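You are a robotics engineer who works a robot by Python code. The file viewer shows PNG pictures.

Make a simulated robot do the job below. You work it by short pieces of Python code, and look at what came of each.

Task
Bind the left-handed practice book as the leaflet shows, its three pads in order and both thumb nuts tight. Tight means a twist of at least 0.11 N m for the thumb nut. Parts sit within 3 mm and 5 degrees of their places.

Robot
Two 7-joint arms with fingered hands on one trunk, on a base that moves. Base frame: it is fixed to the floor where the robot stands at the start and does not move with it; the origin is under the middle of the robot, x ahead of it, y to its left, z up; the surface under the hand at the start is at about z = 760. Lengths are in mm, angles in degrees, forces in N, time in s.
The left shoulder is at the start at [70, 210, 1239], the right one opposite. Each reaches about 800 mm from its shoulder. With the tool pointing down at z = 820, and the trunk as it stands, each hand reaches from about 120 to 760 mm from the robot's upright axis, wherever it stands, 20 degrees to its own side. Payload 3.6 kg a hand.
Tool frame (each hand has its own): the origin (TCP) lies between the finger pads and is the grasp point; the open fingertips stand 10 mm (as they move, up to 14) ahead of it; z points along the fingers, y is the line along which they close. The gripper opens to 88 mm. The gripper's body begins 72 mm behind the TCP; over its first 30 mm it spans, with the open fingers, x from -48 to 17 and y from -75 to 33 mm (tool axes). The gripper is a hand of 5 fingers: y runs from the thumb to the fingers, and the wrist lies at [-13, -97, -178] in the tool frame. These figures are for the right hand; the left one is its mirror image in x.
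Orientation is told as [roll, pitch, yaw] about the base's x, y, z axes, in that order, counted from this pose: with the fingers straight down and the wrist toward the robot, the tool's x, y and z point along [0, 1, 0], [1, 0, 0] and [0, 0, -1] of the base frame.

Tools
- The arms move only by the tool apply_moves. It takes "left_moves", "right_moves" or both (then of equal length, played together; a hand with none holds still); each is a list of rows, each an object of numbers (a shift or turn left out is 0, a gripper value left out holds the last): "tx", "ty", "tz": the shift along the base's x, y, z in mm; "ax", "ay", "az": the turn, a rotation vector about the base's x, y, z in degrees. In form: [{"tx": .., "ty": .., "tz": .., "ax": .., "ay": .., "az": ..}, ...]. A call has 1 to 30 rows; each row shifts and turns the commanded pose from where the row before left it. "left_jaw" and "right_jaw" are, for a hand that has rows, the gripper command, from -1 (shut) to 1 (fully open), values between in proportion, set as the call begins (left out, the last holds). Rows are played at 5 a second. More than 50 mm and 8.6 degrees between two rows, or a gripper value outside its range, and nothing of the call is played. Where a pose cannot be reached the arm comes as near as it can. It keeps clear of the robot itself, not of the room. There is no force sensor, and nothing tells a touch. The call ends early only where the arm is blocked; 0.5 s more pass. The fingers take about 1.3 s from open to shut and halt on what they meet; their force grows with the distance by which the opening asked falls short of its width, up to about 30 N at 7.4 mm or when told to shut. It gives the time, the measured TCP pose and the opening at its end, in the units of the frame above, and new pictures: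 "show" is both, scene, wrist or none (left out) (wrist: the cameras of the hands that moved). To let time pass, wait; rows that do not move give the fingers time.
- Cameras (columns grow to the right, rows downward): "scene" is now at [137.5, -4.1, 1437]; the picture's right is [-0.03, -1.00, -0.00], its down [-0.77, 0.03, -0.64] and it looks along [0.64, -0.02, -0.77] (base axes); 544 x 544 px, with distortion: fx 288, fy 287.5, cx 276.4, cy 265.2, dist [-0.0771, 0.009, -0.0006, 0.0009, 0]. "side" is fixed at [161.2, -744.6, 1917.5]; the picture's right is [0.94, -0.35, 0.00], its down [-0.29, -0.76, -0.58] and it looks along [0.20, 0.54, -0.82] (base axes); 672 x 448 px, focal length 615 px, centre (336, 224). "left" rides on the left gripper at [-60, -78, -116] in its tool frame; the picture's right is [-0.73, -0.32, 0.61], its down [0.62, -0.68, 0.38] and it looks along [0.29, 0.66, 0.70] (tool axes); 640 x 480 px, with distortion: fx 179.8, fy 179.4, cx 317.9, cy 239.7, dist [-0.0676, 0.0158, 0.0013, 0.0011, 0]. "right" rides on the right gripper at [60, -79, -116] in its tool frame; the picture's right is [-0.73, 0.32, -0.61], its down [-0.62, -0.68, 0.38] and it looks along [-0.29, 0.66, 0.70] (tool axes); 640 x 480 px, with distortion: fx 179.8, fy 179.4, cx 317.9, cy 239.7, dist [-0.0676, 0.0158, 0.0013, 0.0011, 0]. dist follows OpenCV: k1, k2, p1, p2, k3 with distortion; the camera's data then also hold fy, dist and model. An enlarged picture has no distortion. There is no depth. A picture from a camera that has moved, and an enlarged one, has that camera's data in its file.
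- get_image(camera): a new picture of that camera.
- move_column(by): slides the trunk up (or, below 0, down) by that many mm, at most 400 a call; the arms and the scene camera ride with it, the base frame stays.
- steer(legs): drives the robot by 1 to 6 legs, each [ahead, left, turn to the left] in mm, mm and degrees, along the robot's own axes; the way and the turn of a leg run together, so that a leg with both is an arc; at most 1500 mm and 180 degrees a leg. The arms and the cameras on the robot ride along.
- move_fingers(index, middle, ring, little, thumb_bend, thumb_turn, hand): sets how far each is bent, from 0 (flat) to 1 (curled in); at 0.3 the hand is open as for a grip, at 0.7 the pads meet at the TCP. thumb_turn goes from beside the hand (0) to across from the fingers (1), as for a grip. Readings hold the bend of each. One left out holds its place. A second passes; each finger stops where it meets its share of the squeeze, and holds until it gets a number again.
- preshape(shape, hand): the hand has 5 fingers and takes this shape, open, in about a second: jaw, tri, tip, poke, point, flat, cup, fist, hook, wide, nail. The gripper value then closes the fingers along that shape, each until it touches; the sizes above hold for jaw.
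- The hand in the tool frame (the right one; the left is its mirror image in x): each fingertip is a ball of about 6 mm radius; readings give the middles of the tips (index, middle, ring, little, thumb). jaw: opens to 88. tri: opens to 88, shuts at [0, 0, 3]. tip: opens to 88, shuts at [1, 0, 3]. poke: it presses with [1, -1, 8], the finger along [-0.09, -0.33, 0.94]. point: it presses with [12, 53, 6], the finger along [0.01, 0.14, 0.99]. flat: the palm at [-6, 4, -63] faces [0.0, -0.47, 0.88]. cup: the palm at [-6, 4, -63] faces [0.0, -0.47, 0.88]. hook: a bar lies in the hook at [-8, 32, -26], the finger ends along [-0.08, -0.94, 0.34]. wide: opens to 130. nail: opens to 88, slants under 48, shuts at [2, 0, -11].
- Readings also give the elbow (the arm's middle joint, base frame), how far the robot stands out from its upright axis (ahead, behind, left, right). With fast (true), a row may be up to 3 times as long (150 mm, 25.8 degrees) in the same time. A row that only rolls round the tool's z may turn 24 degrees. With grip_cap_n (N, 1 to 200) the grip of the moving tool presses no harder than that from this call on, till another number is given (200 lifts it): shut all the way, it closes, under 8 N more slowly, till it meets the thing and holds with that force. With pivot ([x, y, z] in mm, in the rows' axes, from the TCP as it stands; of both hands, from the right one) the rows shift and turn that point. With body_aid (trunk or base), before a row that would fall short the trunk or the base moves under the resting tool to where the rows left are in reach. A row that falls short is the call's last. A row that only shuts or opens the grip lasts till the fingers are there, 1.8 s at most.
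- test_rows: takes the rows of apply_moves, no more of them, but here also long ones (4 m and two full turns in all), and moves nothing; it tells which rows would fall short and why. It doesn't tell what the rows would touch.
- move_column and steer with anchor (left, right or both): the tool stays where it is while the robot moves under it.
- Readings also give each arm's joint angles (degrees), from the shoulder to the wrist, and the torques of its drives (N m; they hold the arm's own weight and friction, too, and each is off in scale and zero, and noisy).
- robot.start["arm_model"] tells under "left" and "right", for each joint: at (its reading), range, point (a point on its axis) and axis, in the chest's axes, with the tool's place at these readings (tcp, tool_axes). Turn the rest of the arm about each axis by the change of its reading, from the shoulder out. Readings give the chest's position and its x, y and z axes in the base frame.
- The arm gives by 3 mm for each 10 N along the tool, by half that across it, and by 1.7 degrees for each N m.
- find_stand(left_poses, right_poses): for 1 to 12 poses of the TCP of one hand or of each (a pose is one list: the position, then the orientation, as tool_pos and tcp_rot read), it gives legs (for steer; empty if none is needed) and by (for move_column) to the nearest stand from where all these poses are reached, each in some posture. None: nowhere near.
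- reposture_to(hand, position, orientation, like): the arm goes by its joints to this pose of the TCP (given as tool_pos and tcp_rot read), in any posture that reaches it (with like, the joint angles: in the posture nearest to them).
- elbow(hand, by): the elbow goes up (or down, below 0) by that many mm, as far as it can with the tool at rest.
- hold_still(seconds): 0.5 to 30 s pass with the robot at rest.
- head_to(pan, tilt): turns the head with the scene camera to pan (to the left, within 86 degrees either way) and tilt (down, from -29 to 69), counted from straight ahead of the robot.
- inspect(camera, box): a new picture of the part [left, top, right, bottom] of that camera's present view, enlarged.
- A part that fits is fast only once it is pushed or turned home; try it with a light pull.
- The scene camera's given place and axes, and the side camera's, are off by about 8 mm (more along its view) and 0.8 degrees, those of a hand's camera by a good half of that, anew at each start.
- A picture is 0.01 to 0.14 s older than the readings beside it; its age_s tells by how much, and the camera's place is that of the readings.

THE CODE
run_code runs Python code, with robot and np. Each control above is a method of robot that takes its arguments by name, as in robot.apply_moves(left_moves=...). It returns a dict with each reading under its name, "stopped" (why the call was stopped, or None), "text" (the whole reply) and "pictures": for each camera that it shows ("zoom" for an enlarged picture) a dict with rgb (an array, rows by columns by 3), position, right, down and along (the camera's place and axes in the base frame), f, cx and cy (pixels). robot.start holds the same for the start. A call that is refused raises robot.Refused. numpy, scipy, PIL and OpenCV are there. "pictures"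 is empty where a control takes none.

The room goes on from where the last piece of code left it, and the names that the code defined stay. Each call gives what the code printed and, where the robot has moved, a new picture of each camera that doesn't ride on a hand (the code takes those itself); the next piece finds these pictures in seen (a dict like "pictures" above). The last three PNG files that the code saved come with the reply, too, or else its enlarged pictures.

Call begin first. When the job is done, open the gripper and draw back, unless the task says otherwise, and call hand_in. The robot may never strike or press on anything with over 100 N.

Request:
begin()

```text
The code runs in /workdir/runs/start0.
time: 0.0
left_tool_pos: [546.9, 94.1, 1070.7]
left_tcp_rot: [0.0, -0.1, 0.2]
left_grip_width: 87.5
left_shape: jaw
left_bend: [0.3, 0.3, 0.3, 0.3, 0.3, 0.97]
left_fingertips: [[-5.3, 49.7, 2.8], [9.1, 49.8, 3.6], [23.1, 49.7, -0.7], [35.3, 47.9, -16.6], [0.5, -50.5, 0.8]]
left_joint angles: [128.2, 24.1, -135.8, 109.8, 72.3, -47.6, 92.3]
left_joint torques: [12.79, 0.72, 3.92, -2.58, -0.36, -0.13, 0.09]
left_elbow: [312.0, 314.6, 1397.9]
right_tool_pos: [482.8, -333.7, 1035.0]
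right_tcp_rot: [0.0, 0.1, 0.1]
right_grip_width: 87.6
right_shape: jaw
right_bend: [0.3, 0.3, 0.3, 0.3, 0.3, 0.97]
right_fingertips: [[5.0, 48.5, 2.1], [-8.6, 49.7, 2.4], [-22.9, 50.5, -0.1], [-36.4, 48.4, -16.5], [0.4, -49.5, 0.4]]
right_joint angles: [-29.3, 114.8, 12.7, 121.9, 62.8, -38.7, 62.9]
right_joint torques: [8.12, 7.09, 5.32, -1.32, -0.36, 0.21, 0.07]
right_elbow: [160.3, -486.2, 1337.4]
trunk travel left (down, up): [-774.0, 166.0]
robot x, y, heading: [-1.4, -1.5, 0.0]
stands out: [612.0, 267.0, 388.0, 565.0]
chest position: [3.1, -1.2, 1237.9]
chest axes: [[1.0, 0.0, -0.0026], [0.0, 1.0, 0.0009], [0.0026, -0.0009, 1.0]]
head pan, tilt: [-1.9, 49.9]
at 0 s; pictures: scene, side
```

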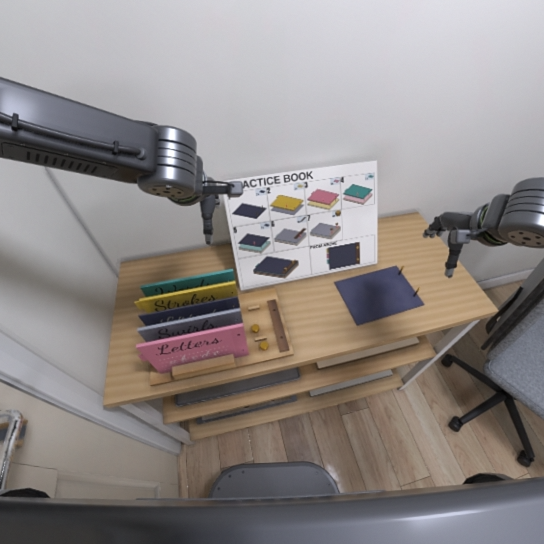

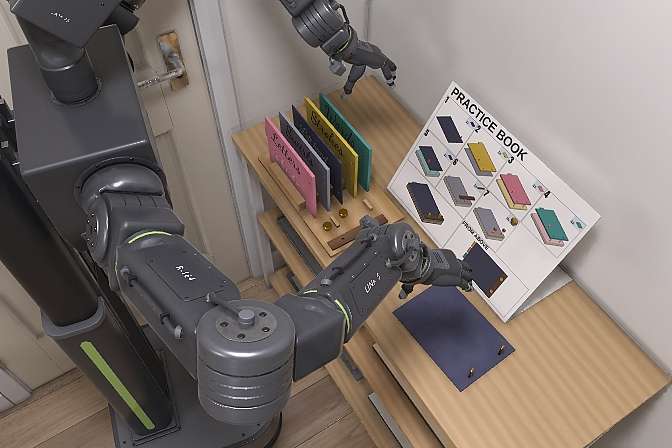

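```python
from PIL import Image
def save(p,name,scale=1):
    im=Image.fromarray(p['rgb'] if isinstance(p,dict) else p)
    if scale!=1: im=im.resize((int(im.width*scale),int(im.height*scale)),Image.LANCZOS)
    im.save(name)
r=robot.inspect(camera='scene',box=[220,150,390,300]); print(r['text']); save(r['pictures']['zoom'],'a.png')
r=robot.inspect(camera='side',box=[380,70,610,330]); save(r['pictures']['zoom'],'b.png')
r=robot.inspect(camera='scene',box=[125,255,305,395]); save(r['pictures']['zoom'],'c.png')
print(robot.start.keys()); print(robot.start['arm_model'])
```

```text
3.13 times; it has an f, cx and cy of its own
dict_keys(['stopped', 'text', 'time', 'left_tool_pos', 'left_tcp_rot', 'left_grip_width', 'left_shape', 'left_bend', 'left_fingertips', 'left_joint angles', 'left_joint torques', 'left_elbow', 'right_tool_pos', 'right_tcp_rot', 'right_grip_width', 'right_shape', 'right_bend', 'right_fingertips', 'right_joint angles', 'right_joint torques', 'right_elbow', 'trunk travel left (down, up)', 'robot x, y, heading', 'stands out', 'chest position', 'chest axes', 'head pan, tilt', 'pictures', 'arm_model'])
{'left': {'at': [128.17, 24.13, -135.76, 109.78, 72.27, -47.58, 92.3], 'range': [[-66.0, 170.0], [-23.0, 147.0], [-147.0, 147.0], [2.0, 144.0], [-164.0, 164.0], [-81.0, 81.0], [-172.0, 172.0]], 'point': [[66.8, 143.5, 0.2], [66.8, 211.4, 0.1], [132.7, 249.1, 52.2], [305.9, 318.4, 162.4], [368.0, 254.6, 122.6], [444.5, 108.5, 13.0], [477.8, 108.4, -30.8]], 'axis': [[0.0, -1.0, 0.0009], [-0.62, 0.0007, 0.7846], [-0.716, -0.4093, -0.5655], [0.2029, 0.6531, -0.7296], [-0.3863, 0.738, 0.5533], [-0.7953, 0.0374, -0.6051], [-0.6055, 0.0004, 0.7958]], 'slides': [False, False, False, False, False, False, False], 'tcp': [542.3, 95.7, -164.4], 'tool_axes': [[-0.002, 1.0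, -0.002], [1.0, 0.002, 0.0046], [0.0047, -0.002, -1.0]]}, 'right': {'at': [-29.33, 114.79, 12.74, 121.87, 62.77, -38.72, 62.9], 'range': [[-66.0, 170.0], [-23.0, 147.0], [-147.0, 147.0], [2.0, 144.0], [-164.0, 164.0], [-81.0, 81.0], [-172.0, 172.0]], 'point': [[66.8, -141.2, 0.5], [66.8, -209.1, 0.5], [85.6, -292.7, 34.3], [157.1, -484.9, 104.3], [241.8, -453.9, 66.9], [380.1, -343.5, -22.1], [413.3, -343.5, -65.9]], 'axis': [[0.0, -1.0, 0.0009], [-0.8731, 0.0005, 0.4876], [0.2044, -0.9075, 0.3669], [0.2392, 0.4098, 0.8803], [0.6982, 0.5574, -0.4492], [0.7094, -0.4546, 0.5386], [0.6048, 0.0004, -0.7964]], 'slides': [False, False, False, False, False, False, False], 'tcp': [477.6, -330.9, -199.5], 'tool_axes': [[-0.0011, 1.0, -0.0004], [1.0, 0.0011, 0.0038], [0.0038, -0.0004, -1.0]]}}
at 0 s; pictures: a.png, b.png, c.png
```

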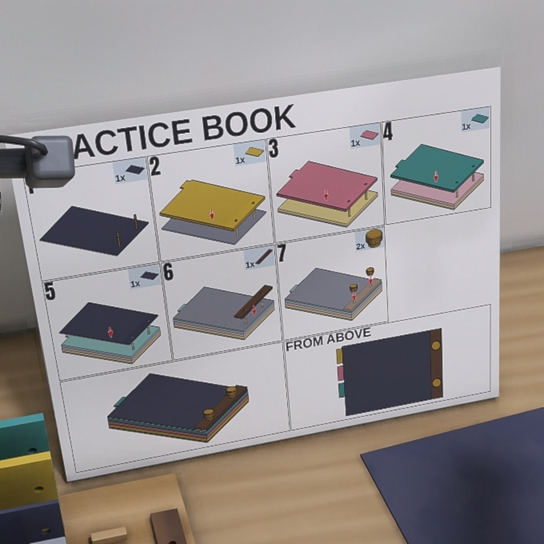

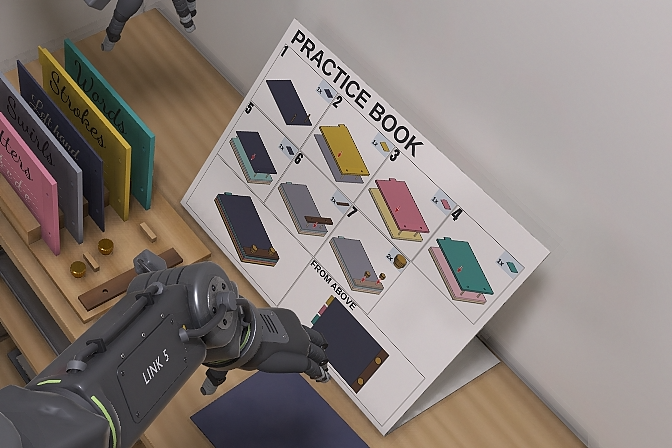

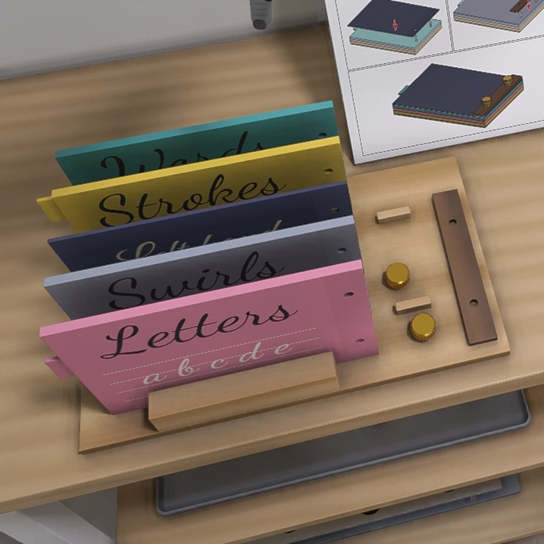

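```python
r=robot.inspect(camera='scene',box=[230,180,310,260]); save(r['pictures']['zoom'],'a.png',1.5)
r=robot.inspect(camera='scene',box=[300,165,385,280]); save(r['pictures']['zoom'],'b.png',1.5)
r=robot.inspect(camera='scene',box=[325,245,435,335]); save(r['pictures']['zoom'],'c.png',1.5)
```

```text
at 0 s; pictures: a.png, b.png, c.png
```

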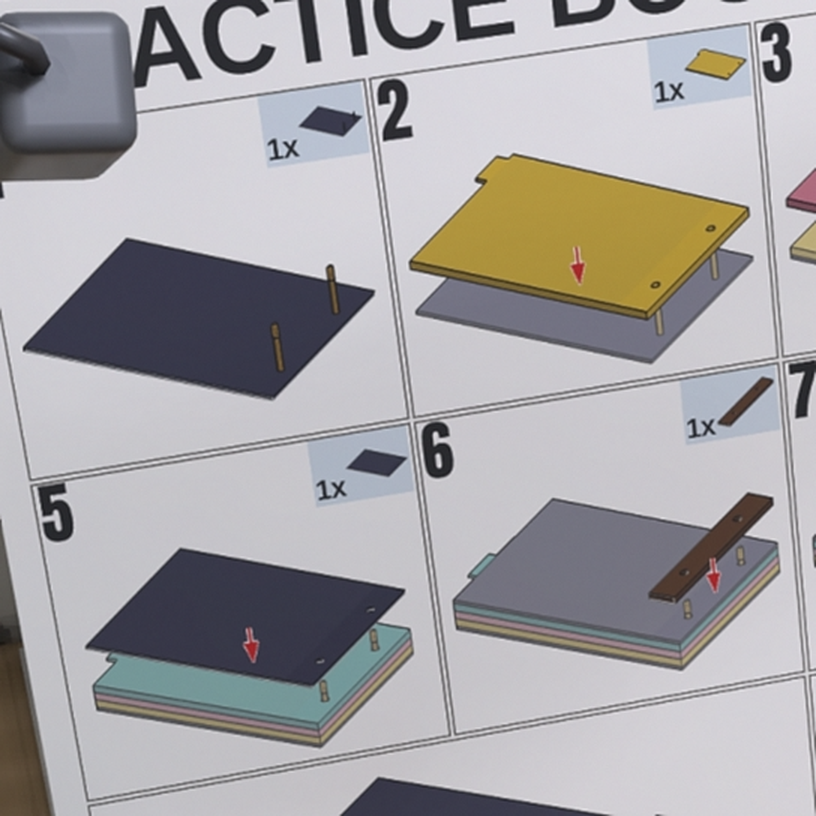

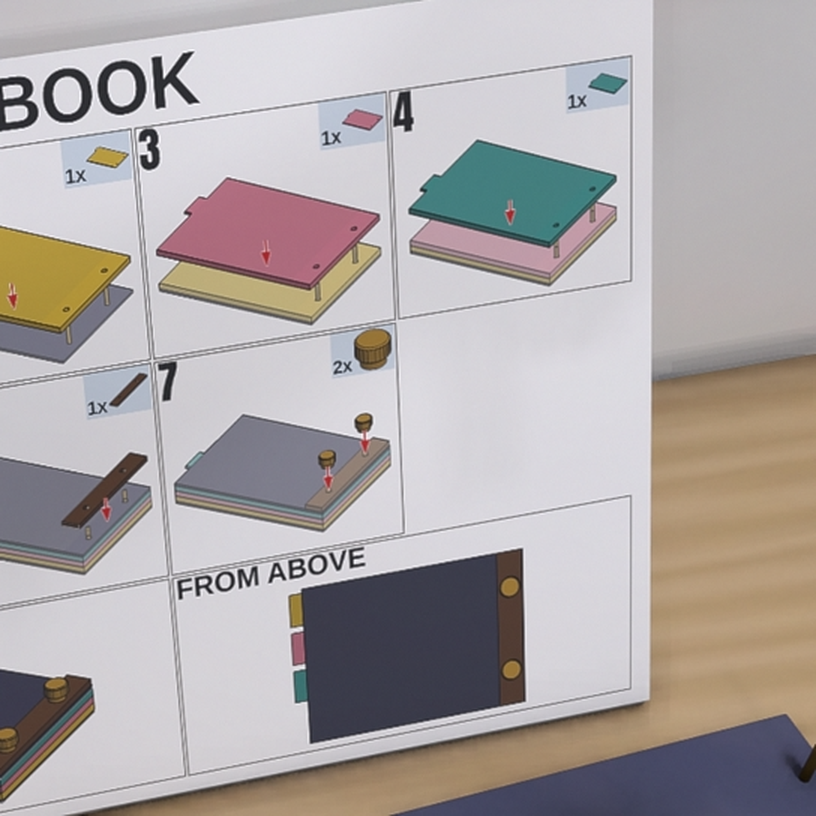

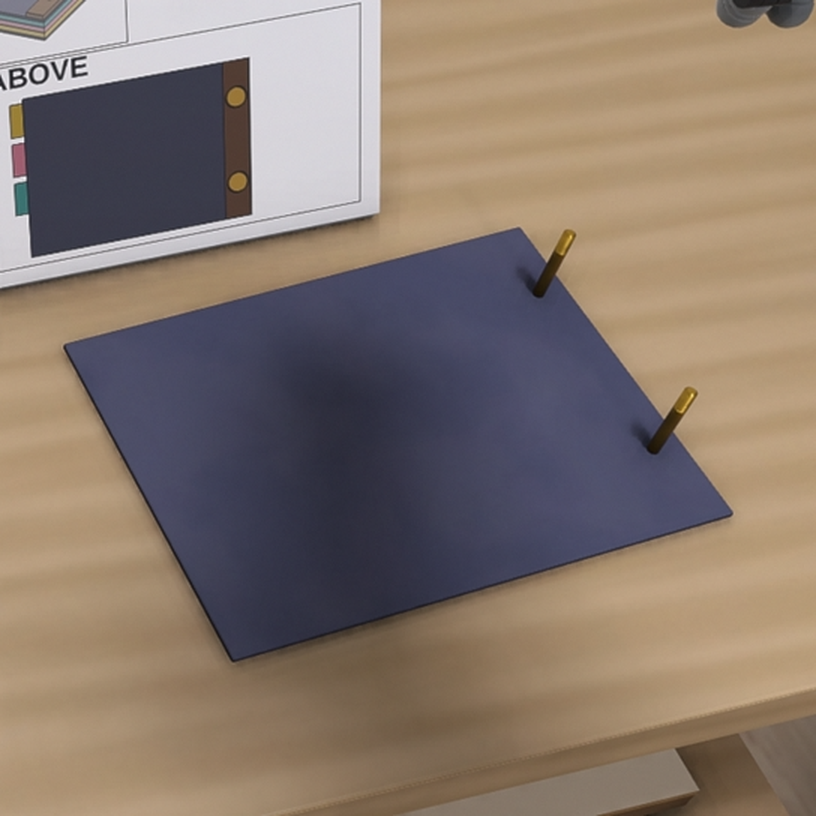

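```python
r=robot.inspect(camera='side',box=[250,80,410,270]); save(r['pictures']['zoom'],'a.png',1.5)
r=robot.inspect(camera='side',box=[385,280,535,400]); save(r['pictures']['zoom'],'b.png',1.5)
r=robot.get_image(camera='left'); save(r['pictures']['left'],'c.png',1.5)
print({k:v for k,v in r['pictures']['left'].items() if k!='rgb'})
```

```text
{'position': array([ 469.4,   33.7, 1188.9]), 'right': array([-0.3223, -0.7266, -0.6067]), 'down': array([-0.6833,  0.6221, -0.3822]), 'along': array([ 0.6551,  0.2914, -0.6971]), 'f': 179.8, 'cx': 317.9, 'cy': 239.7, 'fy': 179.4, 'dist': array([-0.0676,  0.0158,  0.0013,  0.0011,  0.    ]), 'model': 'radial', 'age_s': 0.096}
at 0 s; pictures: a.png, b.png, c.png
```

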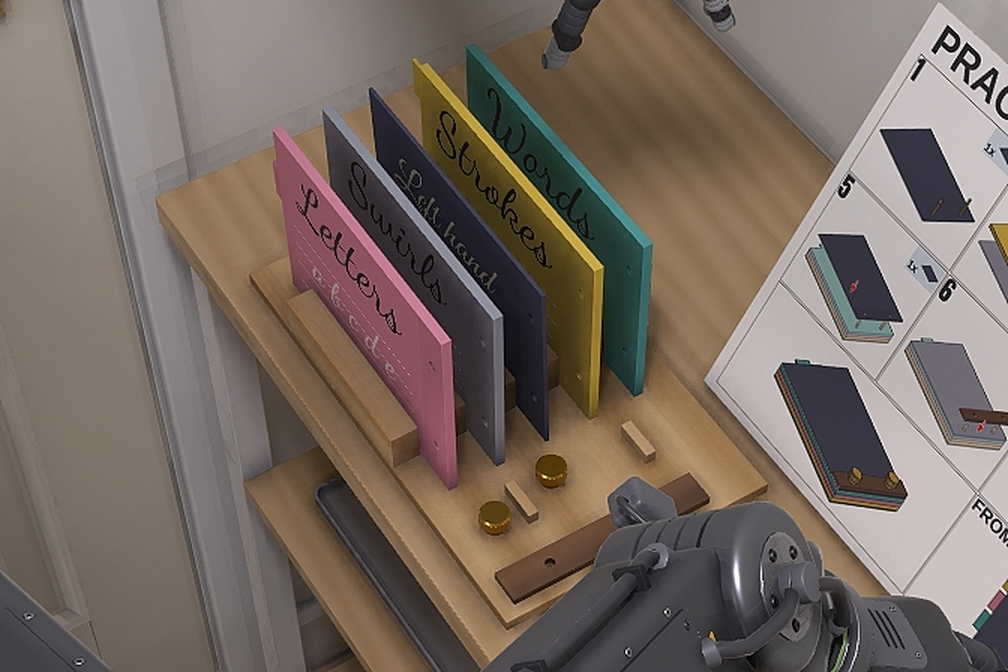

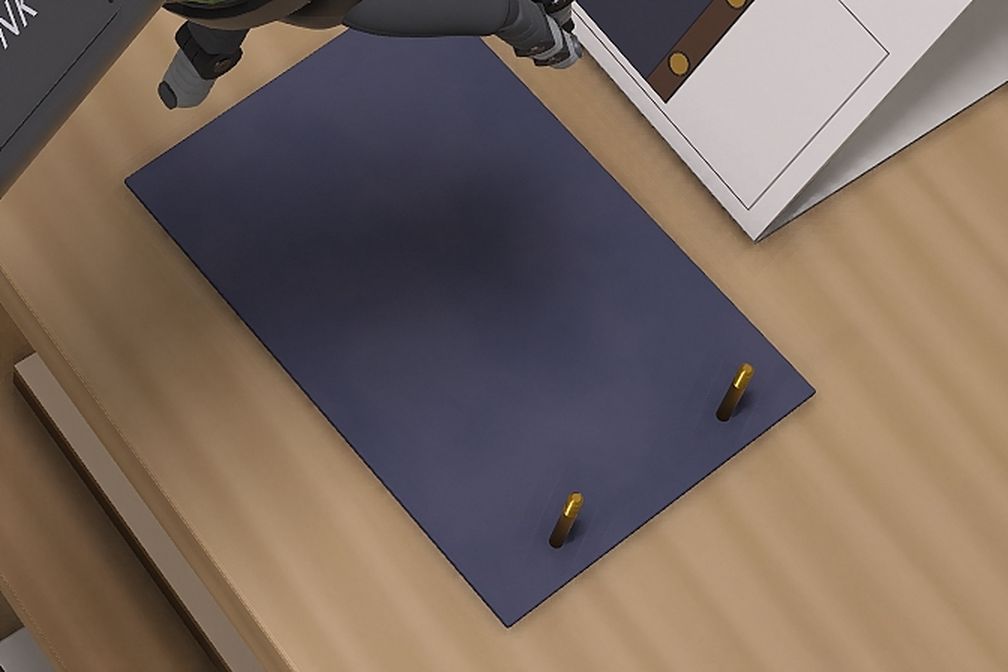

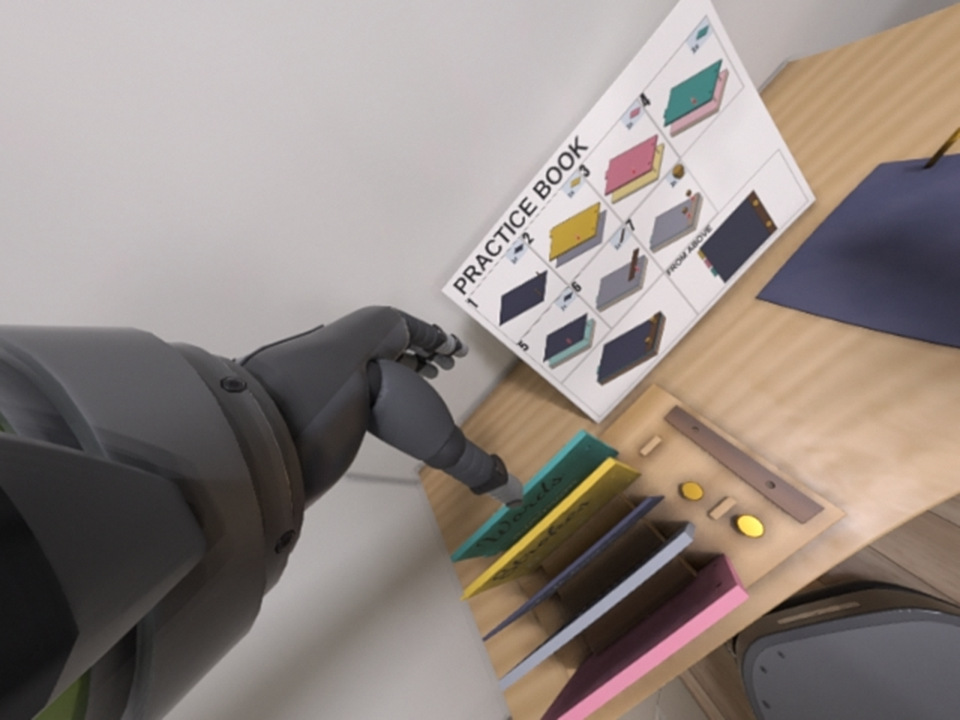

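```python
import cv2, time
from scipy.spatial.transform import Rotation as Rot
from scipy.optimize import least_squares
np.set_printoptions(precision=2,suppress=True,linewidth=160)
def camK(p):
    return np.array([[p['f'],0,p['cx']],[0,p.get('fy',p['f']),p['cy']],[0,0,1.]]), np.array(p.get('dist',np.zeros(5)),float)
def camR(p):
    R=np.array([p['right'],p['down'],p['along']],float).T
    u,s,vt=np.linalg.svd(R); return u@vt
def ray(p,uv):
    K,d=camK(p)
    n=cv2.undistortPointsIter(np.array([[uv]],float),K,d,None,None,(3,50,1e-9))[0,0]
    v=camR(p)@np.array([n[0],n[1],1]); return np.array(p['position'],float),v/np.linalg.norm(v)
def proj(p,X):
    X=np.atleast_2d(np.array(X,float)); K,d=camK(p)
    Xc=(X-np.array(p['position']))@camR(p)
    return cv2.projectPoints(Xc,np.zeros(3),np.zeros(3),K,d)[0][:,0]
def onz(p,uv,z):
    o,v=ray(p,uv); return o+v*(z-o[2])/v[2]
def tri(obs):
    A=np.zeros((3,3));b=np.zeros(3);rs=[ray(p,uv) for p,uv in obs]
    for o,v in rs:
        M=np.eye(3)-np.outer(v,v);A+=M;b+=M@o
    X=np.linalg.solve(A,b)
    return X,np.array([np.linalg.norm(np.cross(X-o,v)) for o,v in rs])
def zoom(cam,box,name=None,scale=1):
    p=robot.inspect(camera=cam,box=[int(b) for b in box])['pictures']['zoom']
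    if name: save(p,name,scale)
    return p
s1=zoom('scene',[325,245,435,335]); d1=zoom('side',[385,280,535,400])
print({k:v for k,v in s1.items() if k!='rgb'}, s1['rgb'].shape, d1['rgb'].shape)
def T(a,ua,b,ub,s=1.5): return tri([(a,np.array(ua)/s),(b,np.array(ub)/s)])
for n,ua,ub in [('nearL',(233,659),(126,182)),('nearR',(732,514),(509,626)),('farR',(520,228),(815,391)),('postfar base',(539,293),(723,416)),('postnear base',(653,449),(556,543)),('postfar top',(569,234),(747,369)),('postnear top',(691,392),(576,497))]:
    print(n,*T(s1,ua,d1,ub))
s2=zoom('scene',[125,255,305,395]); d2=zoom('side',[250,80,410,270])
for n,ua,ub in [('pinkTL',(41,331),(275,131)),('pinkTR',(361,263),(447,341)),('pinkBR',(378,355),(450,488)),('yelTR',(341,141),(598,268)),('tealTR',(333,104),(646,246)),('tealTL',(56,153),(470,46)),('nut1',(397,274),(551,466)),('nut2',(422,326),(494,514)),('trayNR',(510,352),(508,622)),('trayFR',(456,157),(767,486)),('strip hole',(473,302),(549,562))]:
    print(n,*tri([(s2,ua),(d2,np.array(ub)/1.5)]))
```

```text
{'position': array([ 137.5,   -4.1, 1437. ]), 'right': array([-0.03, -1.  , -0.  ]), 'down': array([-0.77,  0.03, -0.64]), 'along': array([ 0.64, -0.02, -0.77]), 'f': 1370.2, 'cx': -231.8, 'cy': 149.8, 'age_s': 0.1} (544, 544, 3) (448, 672, 3)
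nearL [ 486.98 -228.81  757.28] [4.47 4.47]
nearR [ 541.29 -432.95  758.74] [4.32 4.32]
farR [ 684.18 -394.25  760.24] [4.51 4.51]
postfar base [ 648.4  -391.14  760.79] [4.67 4.67]
postnear base [ 570.5  -412.18  760.06] [4.72 4.72]
postfar top [ 648.63 -390.44  799.3 ] [4.44 4.44]
postnear top [ 570.28 -411.48  799.69] [4.28 4.28]
pinkTL [371.8  257.86 917.14] [4.98 4.98]
pinkTR [416.22  53.54 915.22] [3.75 3.75]
pinkBR [413.34  53.49 765.22] [2.93 2.93]
yelTR [520.3   73.04 917.95] [2.92 2.92]
tealTR [555.83  80.79 917.69] [4.15 4.15]
tealTL [514.2  285.91 919.05] [4.24 4.24]
nut1 [478.15  37.58 779.68] [3.65 3.65]
nut2 [431.09  16.43 777.11] [3.82 3.82]
trayNR [413.19 -55.6  762.76] [3.01 3.01]
trayFR [608.57 -17.57 766.07] [4.23 4.23]
strip hole [452.7  -27.12 772.07] [4.57 4.57]
at 0 s; pictures: 012_zoom.png, 013_zoom.png, 014_zoom.png
```

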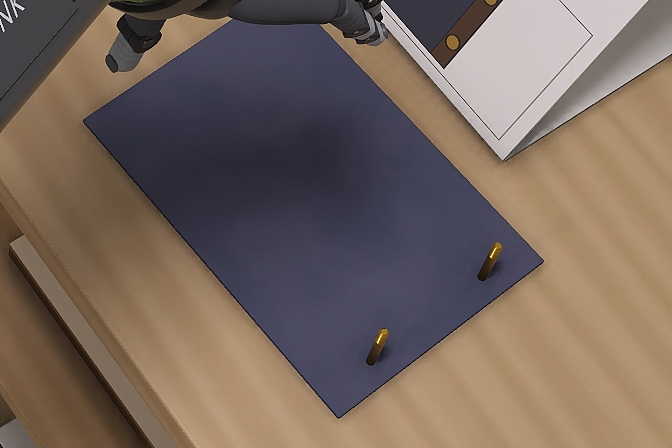

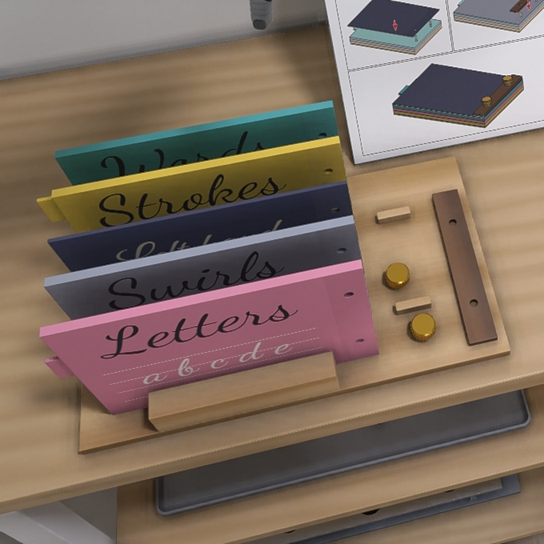

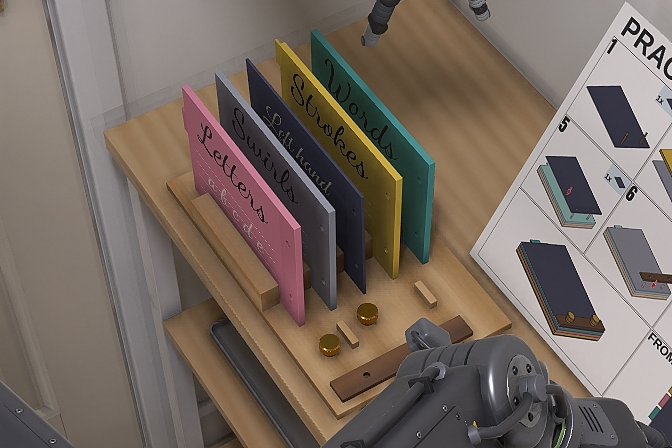

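```python
sc0=robot.start['pictures']['scene']; sd0=robot.start['pictures']['side']
for n,uv in [('tab NL',(103,405)),('tab NR',(497,311)),('tab FL',(121,262)),('tab FR',(418,211)),('leaf BL',(240,291)),('leaf BR',(378,264))]:
    print(n,onz(sc0,uv,757))
print(tri([(sc0,(377,161)),(sd0,(601,216))]), tri([(sc0,(378,264)),(sd0,(504,323))]))
r=robot.head_to(pan=45,tilt=40); save(r['pictures']['scene'],'a.png',1.5); scL=r['pictures']['scene']
r=robot.head_to(pan=-50,tilt=45); save(r['pictures']['scene'],'b.png',1.5); scR=r['pictures']['scene']
r=robot.head_to(pan=0,tilt=50); print(r['text'])
```

```text
tab NL [305.47 384.76 757.  ]
tab NR [ 515.97 -640.27  757.  ]
tab FL [736.32 472.38 757.  ]
tab FR [ 953.62 -560.64  757.  ]
leaf BL [613.39  85.34 757.  ]
leaf BR [ 700.79 -338.86  757.  ]
(array([ 839.24, -303.03, 1025.87]), array([3.67, 3.67])) (array([ 689.67, -335.5 ,  764.72]), array([3.93, 3.93]))
time: 5.2
left_tool_pos: [546.7, 94.1, 1070.6]
left_tcp_rot: [0.0, 0.0, 0.2]
left_grip_width: 87.5
left_shape: jaw
left_bend: [0.3, 0.3, 0.3, 0.3, 0.3, 0.97]
left_fingertips: [[-5.3, 49.7, 2.8], [9.1, 49.8, 3.6], [23.1, 49.7, -0.7], [35.3, 47.9, -16.6], [0.5, -50.5, 0.8]]
left_joint angles: [128.2, 24.1, -135.7, 109.8, 72.4, -47.6, 92.2]
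left_joint torques: [12.66, 0.55, 3.83, -2.7, -0.34, -0.16, 0.09]
left_elbow: [312.0, 314.6, 1397.9]
right_tool_pos: [482.7, -333.7, 1034.9]
right_tcp_rot: [0.0, 0.1, 0.1]
right_grip_width: 87.6
right_shape: jaw
right_bend: [0.3, 0.3, 0.3, 0.3, 0.3, 0.97]
right_fingertips: [[5.0, 48.5, 2.1], [-8.6, 49.7, 2.4], [-22.9, 50.5, -0.1], [-36.4, 48.4, -16.5], [0.4, -49.5, 0.4]]
right_joint angles: [-29.3, 114.8, 12.7, 121.9, 62.9, -38.7, 62.8]
right_joint torques: [7.67, 7.2, 5.1, -1.09, -0.31, 0.14, 0.03]
right_elbow: [160.3, -486.2, 1337.4]
trunk travel left (down, up): [-774.0, 166.0]
robot x, y, heading: [-1.4, -1.5, 0.0]
stands out: [612.0, 267.0, 388.0, 565.0]
chest position: [3.2, -1.3, 1237.9]
chest axes: [[1.0, 0.0, -0.0026], [0.0, 1.0, 0.0009], [0.0026, -0.0009, 1.0]]
head pan, tilt: [-0.1, 49.9]
at 5 s; pictures: scene, side, a.png, b.png
```

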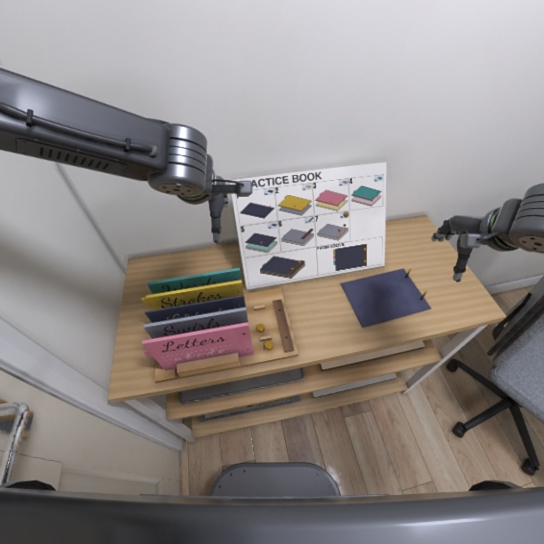

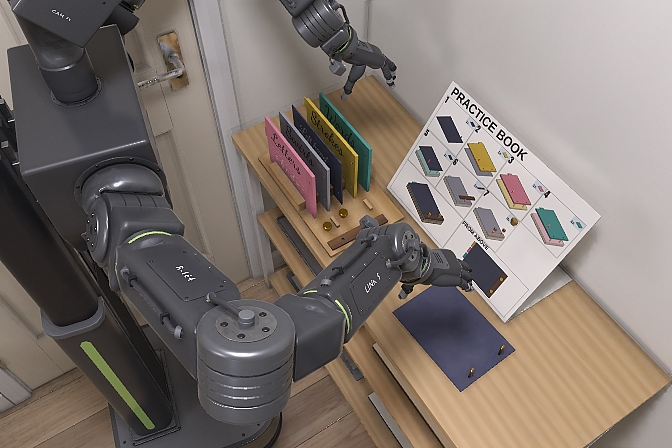

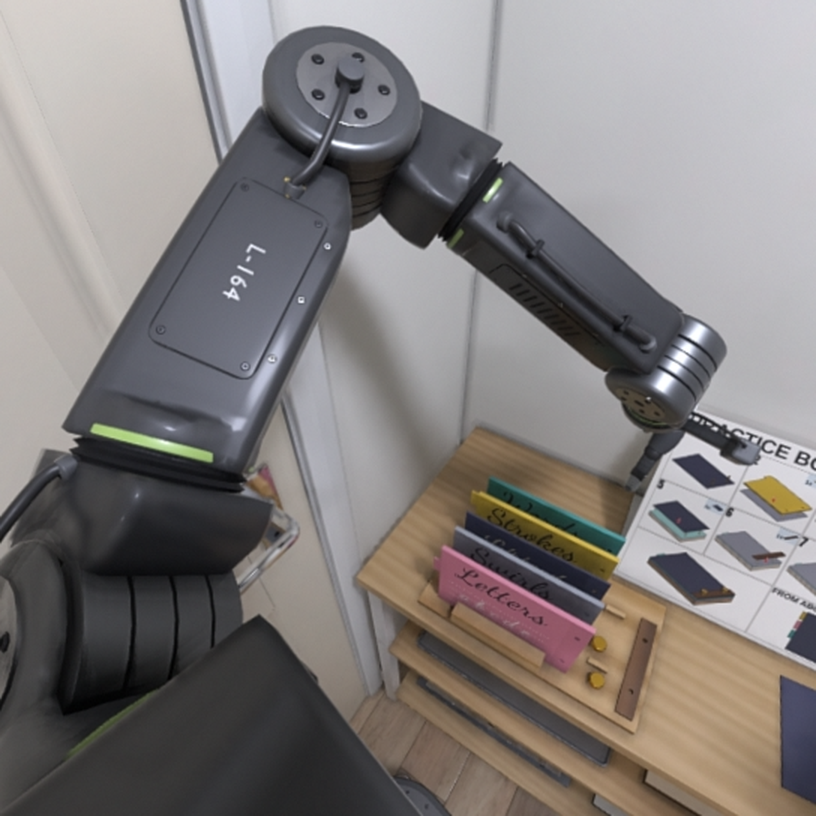

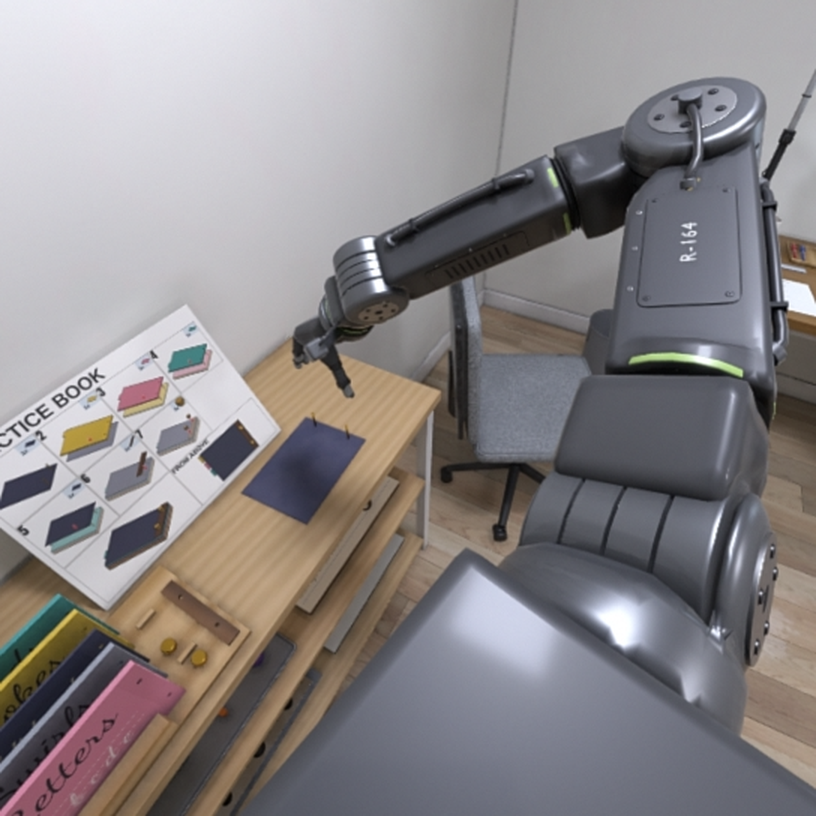

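```python
R0=np.array([[0,1,0],[1,0,0],[0,0,-1.]]).T
def rpy2R(rpy): return Rot.from_euler('xyz',rpy,degrees=True).as_matrix()@R0
def R2rpy(R): return Rot.from_matrix(R@R0.T).as_euler('xyz',degrees=True)
def rv(v): return Rot.from_rotvec(np.radians(np.array(v,float))).as_matrix()
def torv(R): return np.degrees(Rot.from_matrix(R).as_rotvec())
def Rz(a): return rv([0,0,a])
def unit(v): v=np.array(v,float); return v/np.linalg.norm(v)
S={'r':r}
def upd(r): S['r']=r; return r
def pose(h,r=None):
    r=r or S['r']; return np.array(r[h+'_tool_pos'],float),rpy2R(r[h+'_tcp_rot'])
CMD={h:pose(h) for h in ('left','right')}
def sync(h=None):
    for k in ([h] if h else ['left','right']): CMD[k]=pose(k)
def mkrows(p0,Ra,p1,Rb,step=30,astep=6,n=None):
    d=np.array(p1,float)-p0; w=torv(Rb@Ra.T)
    n=n or max(1,int(np.ceil(max(np.linalg.norm(d)/step,np.linalg.norm(w)/astep)-1e-9)))
    return [dict(tx=d[0]/n,ty=d[1]/n,tz=d[2]/n,ax=w[0]/n,ay=w[1]/n,az=w[2]/n) for _ in range(n)]
def st(h,r=None):
    r=r or S['r']
    print(h,'pos',r[h+'_tool_pos'],'rpy',r[h+'_tcp_rot'],'w',r[h+'_grip_width'],'q',r[h+'_joint angles'],'elb',r[h+'_elbow'],'t',r['time'], 'STOP:'+str(r['stopped']) if r['stopped'] else '')
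def play(h,rows,**kw):
    for i in range(0,len(rows),30):
        ch=[{k:float(v) for k,v in x.items()} for x in rows[i:i+30]]
        r=upd(robot.apply_moves(**{h+'_moves':ch},**kw))
        p,R=CMD[h]
        for x in ch:
            p=p+np.array([x.get('tx',0),x.get('ty',0),x.get('tz',0)]); R=rv([x.get('ax',0),x.get('ay',0),x.get('az',0)])@R
        CMD[h]=(p,R)
        if r['stopped']:
            print('STOPPED',r['stopped']); sync(h); raise RuntimeError(r['stopped'])
    return r
def goto(h,p=None,R=None,step=30,astep=6,jaw=None,quiet=False,**kw):
    p0,Ra=CMD[h]
    p=p0 if p is None else np.array(p,float); R=Ra if R is None else R
    if jaw is not None: kw[h+'_jaw']=float(jaw)
    r=play(h,mkrows(p0,Ra,p,R,step,astep),**kw)
    if not quiet: st(h)
    return r
def rel(h,d,**kw): return goto(h,CMD[h][0]+np.array(d,float),**kw)
def grip(h,j,**kw):
    r=play(h,[dict(tx=0)],**{h+'_jaw':float(j)},**kw); print(h,'width',r[h+'_grip_width'],'bend',r[h+'_bend'],'tips',r[h+'_fingertips']); return r
def test(h,*poses):
    rows=[];p0,Ra=CMD[h]
    for p,R in poses:
        rows+=mkrows(p0,Ra,p,R,60,25); p0,Ra=np.array(p,float),R
    t=robot.test_rows(**{h+'_moves':[{k:float(v) for k,v in x.items()} for x in rows]}); print(t['text']); return t
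def img(cam): return robot.get_image(camera=cam)['pictures'][cam]
def zat(cam,X,half=None,name=None,scale=1,full=None):
    full=full or img(cam); uv=proj(full,X).mean(0); H,W=full['rgb'].shape[:2]
    hw=half or W/12; hh=hw*H/W
    u=np.clip(uv[0],hw,W-hw); v=np.clip(uv[1],hh,H-hh)
    return zoom(cam,[round(u-hw),round(v-hh),round(u+hw),round(v+hh)],name,scale)
for n,uv in [('door frame foot',(181,452)),('door foot',(178,495)),('base front',(275,463))]: print(n,onz(sc0,uv,0))
print('corner',tri([(scL,(497/1.5,5/1.5)),(sc0,(47,170))]))
grip('right',-1)
zat('side',pose('right')[0]+[-20,0,50],70,'a.png',1.5)
zat('scene',pose('right')[0]+[-20,0,50],55,'b.png',1.5)
save(img('right'),'c.png',1.5)
```

```text
door frame foot [295.71 406.4    0.  ]
door foot [138.37 396.34   0.  ]
base front [247.21  -0.08   0.  ]
corner (array([ 112.62,   18.  , 1444.86]), array([33.46, 33.46]))
right width 0.3 bend [0.72, 0.72, 0.71, 0.71, 0.8, 1.0] tips [[4.7, -0.4, 2.1], [-10.5, 0.2, 2.3], [-23.7, 2.5, -0.2], [-36.1, 3.8, -9.8], [-1.4, 7.4, -2.9]]
at 10 s; pictures: scene, side, a.png, b.png, c.png
```

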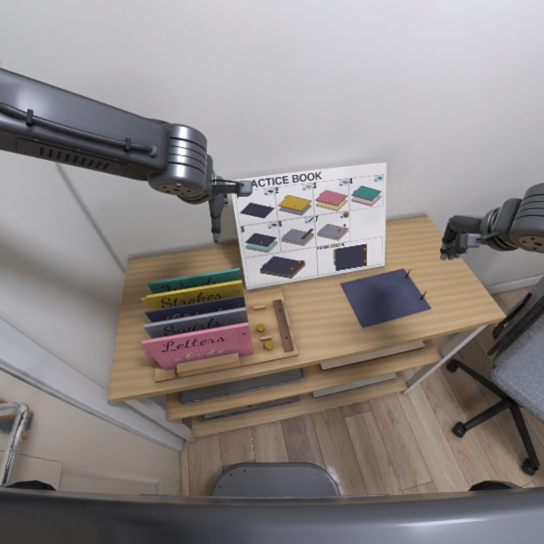

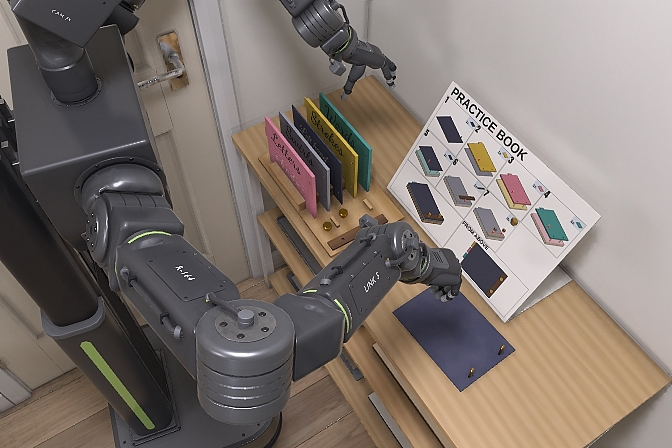

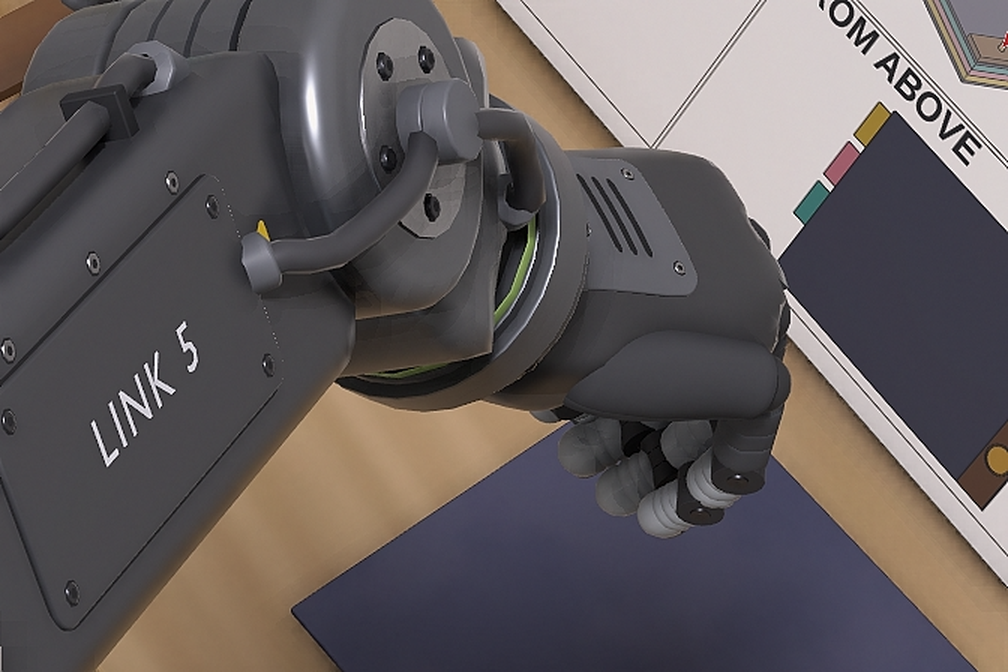

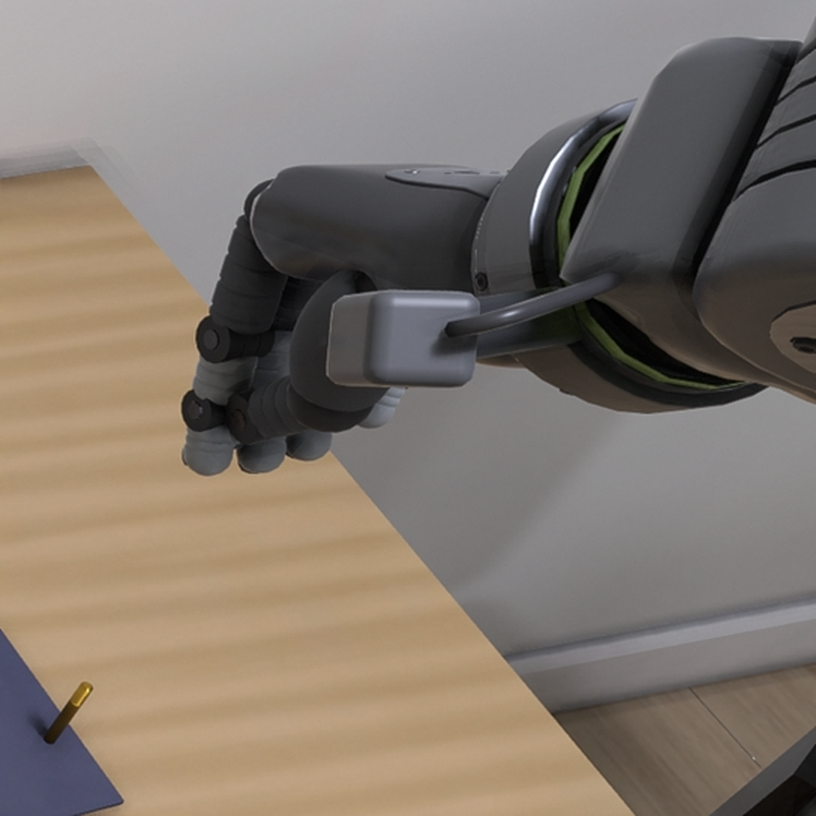

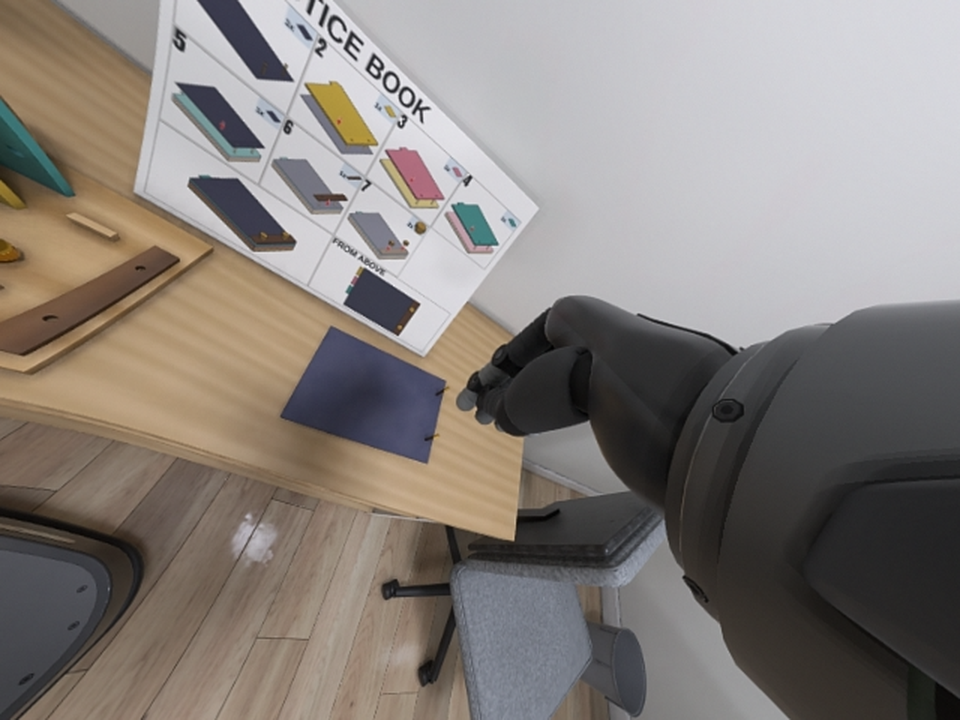

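```python
grip('right',-0.5)
r=upd(robot.steer(legs=[[30,-200,0],[0,0,11.6]])); print(r['text']); sync()
```

```text
right width 21.5 bend [0.6, 0.6, 0.6, 0.6, 0.6, 1.0] tips [[5.2, 17.0, 3.3], [-10.6, 16.4, 3.9], [-22.8, 16.5, 0.4], [-35.1, 19.4, -10.3], [0.3, -17.3, 1.4]]
time: 13.6
left_tool_pos: [547.3, 2.5, 1069.9]
left_tcp_rot: [0.0, 0.2, 11.9]
left_grip_width: 87.5
left_shape: jaw
left_bend: [0.3, 0.3, 0.3, 0.3, 0.3, 0.97]
left_fingertips: [[-5.3, 49.7, 2.8], [9.1, 49.8, 3.6], [23.1, 49.7, -0.7], [35.3, 47.9, -16.6], [0.5, -50.5, 0.8]]
left_joint angles: [128.2, 24.1, -135.7, 109.8, 72.4, -47.6, 92.2]
left_joint torques: [12.32, 0.06, 3.91, -3.11, -0.3, -0.17, 0.06]
left_elbow: [267.8, 172.9, 1402.0]
right_tool_pos: [569.8, -427.0, 1036.4]
right_tcp_rot: [0.2, 0.1, 11.8]
right_grip_width: 22.0
right_shape: jaw
right_bend: [0.6, 0.6, 0.6, 0.6, 0.6, 1.0]
right_fingertips: [[5.2, 17.0, 3.3], [-10.6, 16.4, 3.9], [-22.8, 16.5, 0.4], [-35.1, 19.4, -10.3], [0.3, -17.3, 1.4]]
right_joint angles: [-29.0, 114.7, 12.6, 122.2, 62.9, -39.0, 62.9]
right_joint torques: [7.31, 7.77, 5.32, -1.55, -0.29, 0.29, 0.03]
right_elbow: [285.7, -644.3, 1342.3]
trunk travel left (down, up): [-774.0, 166.0]
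robot x, y, heading: [27.9, -196.7, 11.9]
stands out: [612.0, 267.0, 387.0, 566.0]
chest position: [33.0, -200.8, 1239.3]
chest axes: [[0.9791, 0.2035, -0.0025], [-0.2035, 0.9791, 0.0017], [0.0028, -0.0011, 1.0]]
head pan, tilt: [-0.1, 49.9]
at 14 s; pictures: scene, side
```

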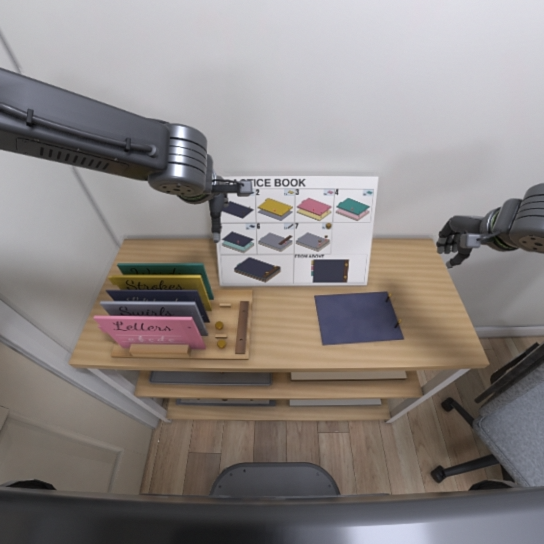

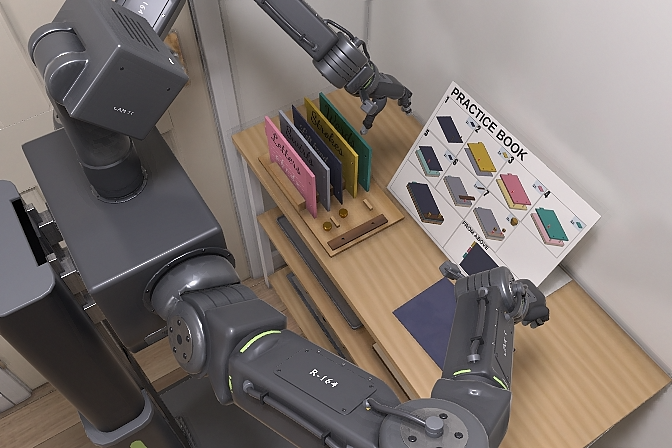

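```python
TA=11.6; RT=Rz(TA)
def W(u,v=None,z=None):
    return RT@np.array([u,v,z] if v is not None else u,float)
def U(X): return np.array(X,float)@RT
def frame(x=None,y=None,z=None,first='z'):
    # table-frame axes -> base R
    d=dict(x=x,y=y,z=z); ks=[k for k in d if d[k] is not None]; ks.sort(key=lambda k:k!=first)
    a=unit(d[ks[0]]); b=np.array(d[ks[1]],float); b=unit(b-a*(a@b)); d={ks[0]:a,ks[1]:b}
    if 'x' not in d: d['x']=np.cross(d['y'],d['z'])
    if 'y' not in d: d['y']=np.cross(d['z'],d['x'])
    if 'z' not in d: d['z']=np.cross(d['x'],d['y'])
    return RT@np.array([d['x'],d['y'],d['z']]).T
sc1=seen['scene']; print(U(sc1['position']))
P=np.array([470,-330,1050.]); x=unit(U(sc1['position'])-P)
Rv=frame(x=x,z=[0.1,1,-0.3],first='x'); print(RT.T@Rv)
test('right',(W(P),Rv))
```

```text
[ 126.76 -203.55 1436.9 ]
[[-0.64  0.76  0.07]
 [ 0.24  0.12  0.96]
 [ 0.73  0.64 -0.26]]
right hand would fall short: row 4 (row 4: joint 1, 2, 6 at its end (1 is at the shoulder); short by 9.0 mm and 4.0 degrees; another posture of the arm reaches the last pose; with body_aid the robot looks for a place from which the rows are in reach)
right fingertips at the last pose, as now bent (base frame): [[534.0, -220.0, 1064.0], [544.0, -220.0, 1052.0], [554.0, -226.0, 1044.0], [565.0, -236.0, 1038.0], [513.0, -230.0, 1038.0]]
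at 14 s; pictures: scene, side
```

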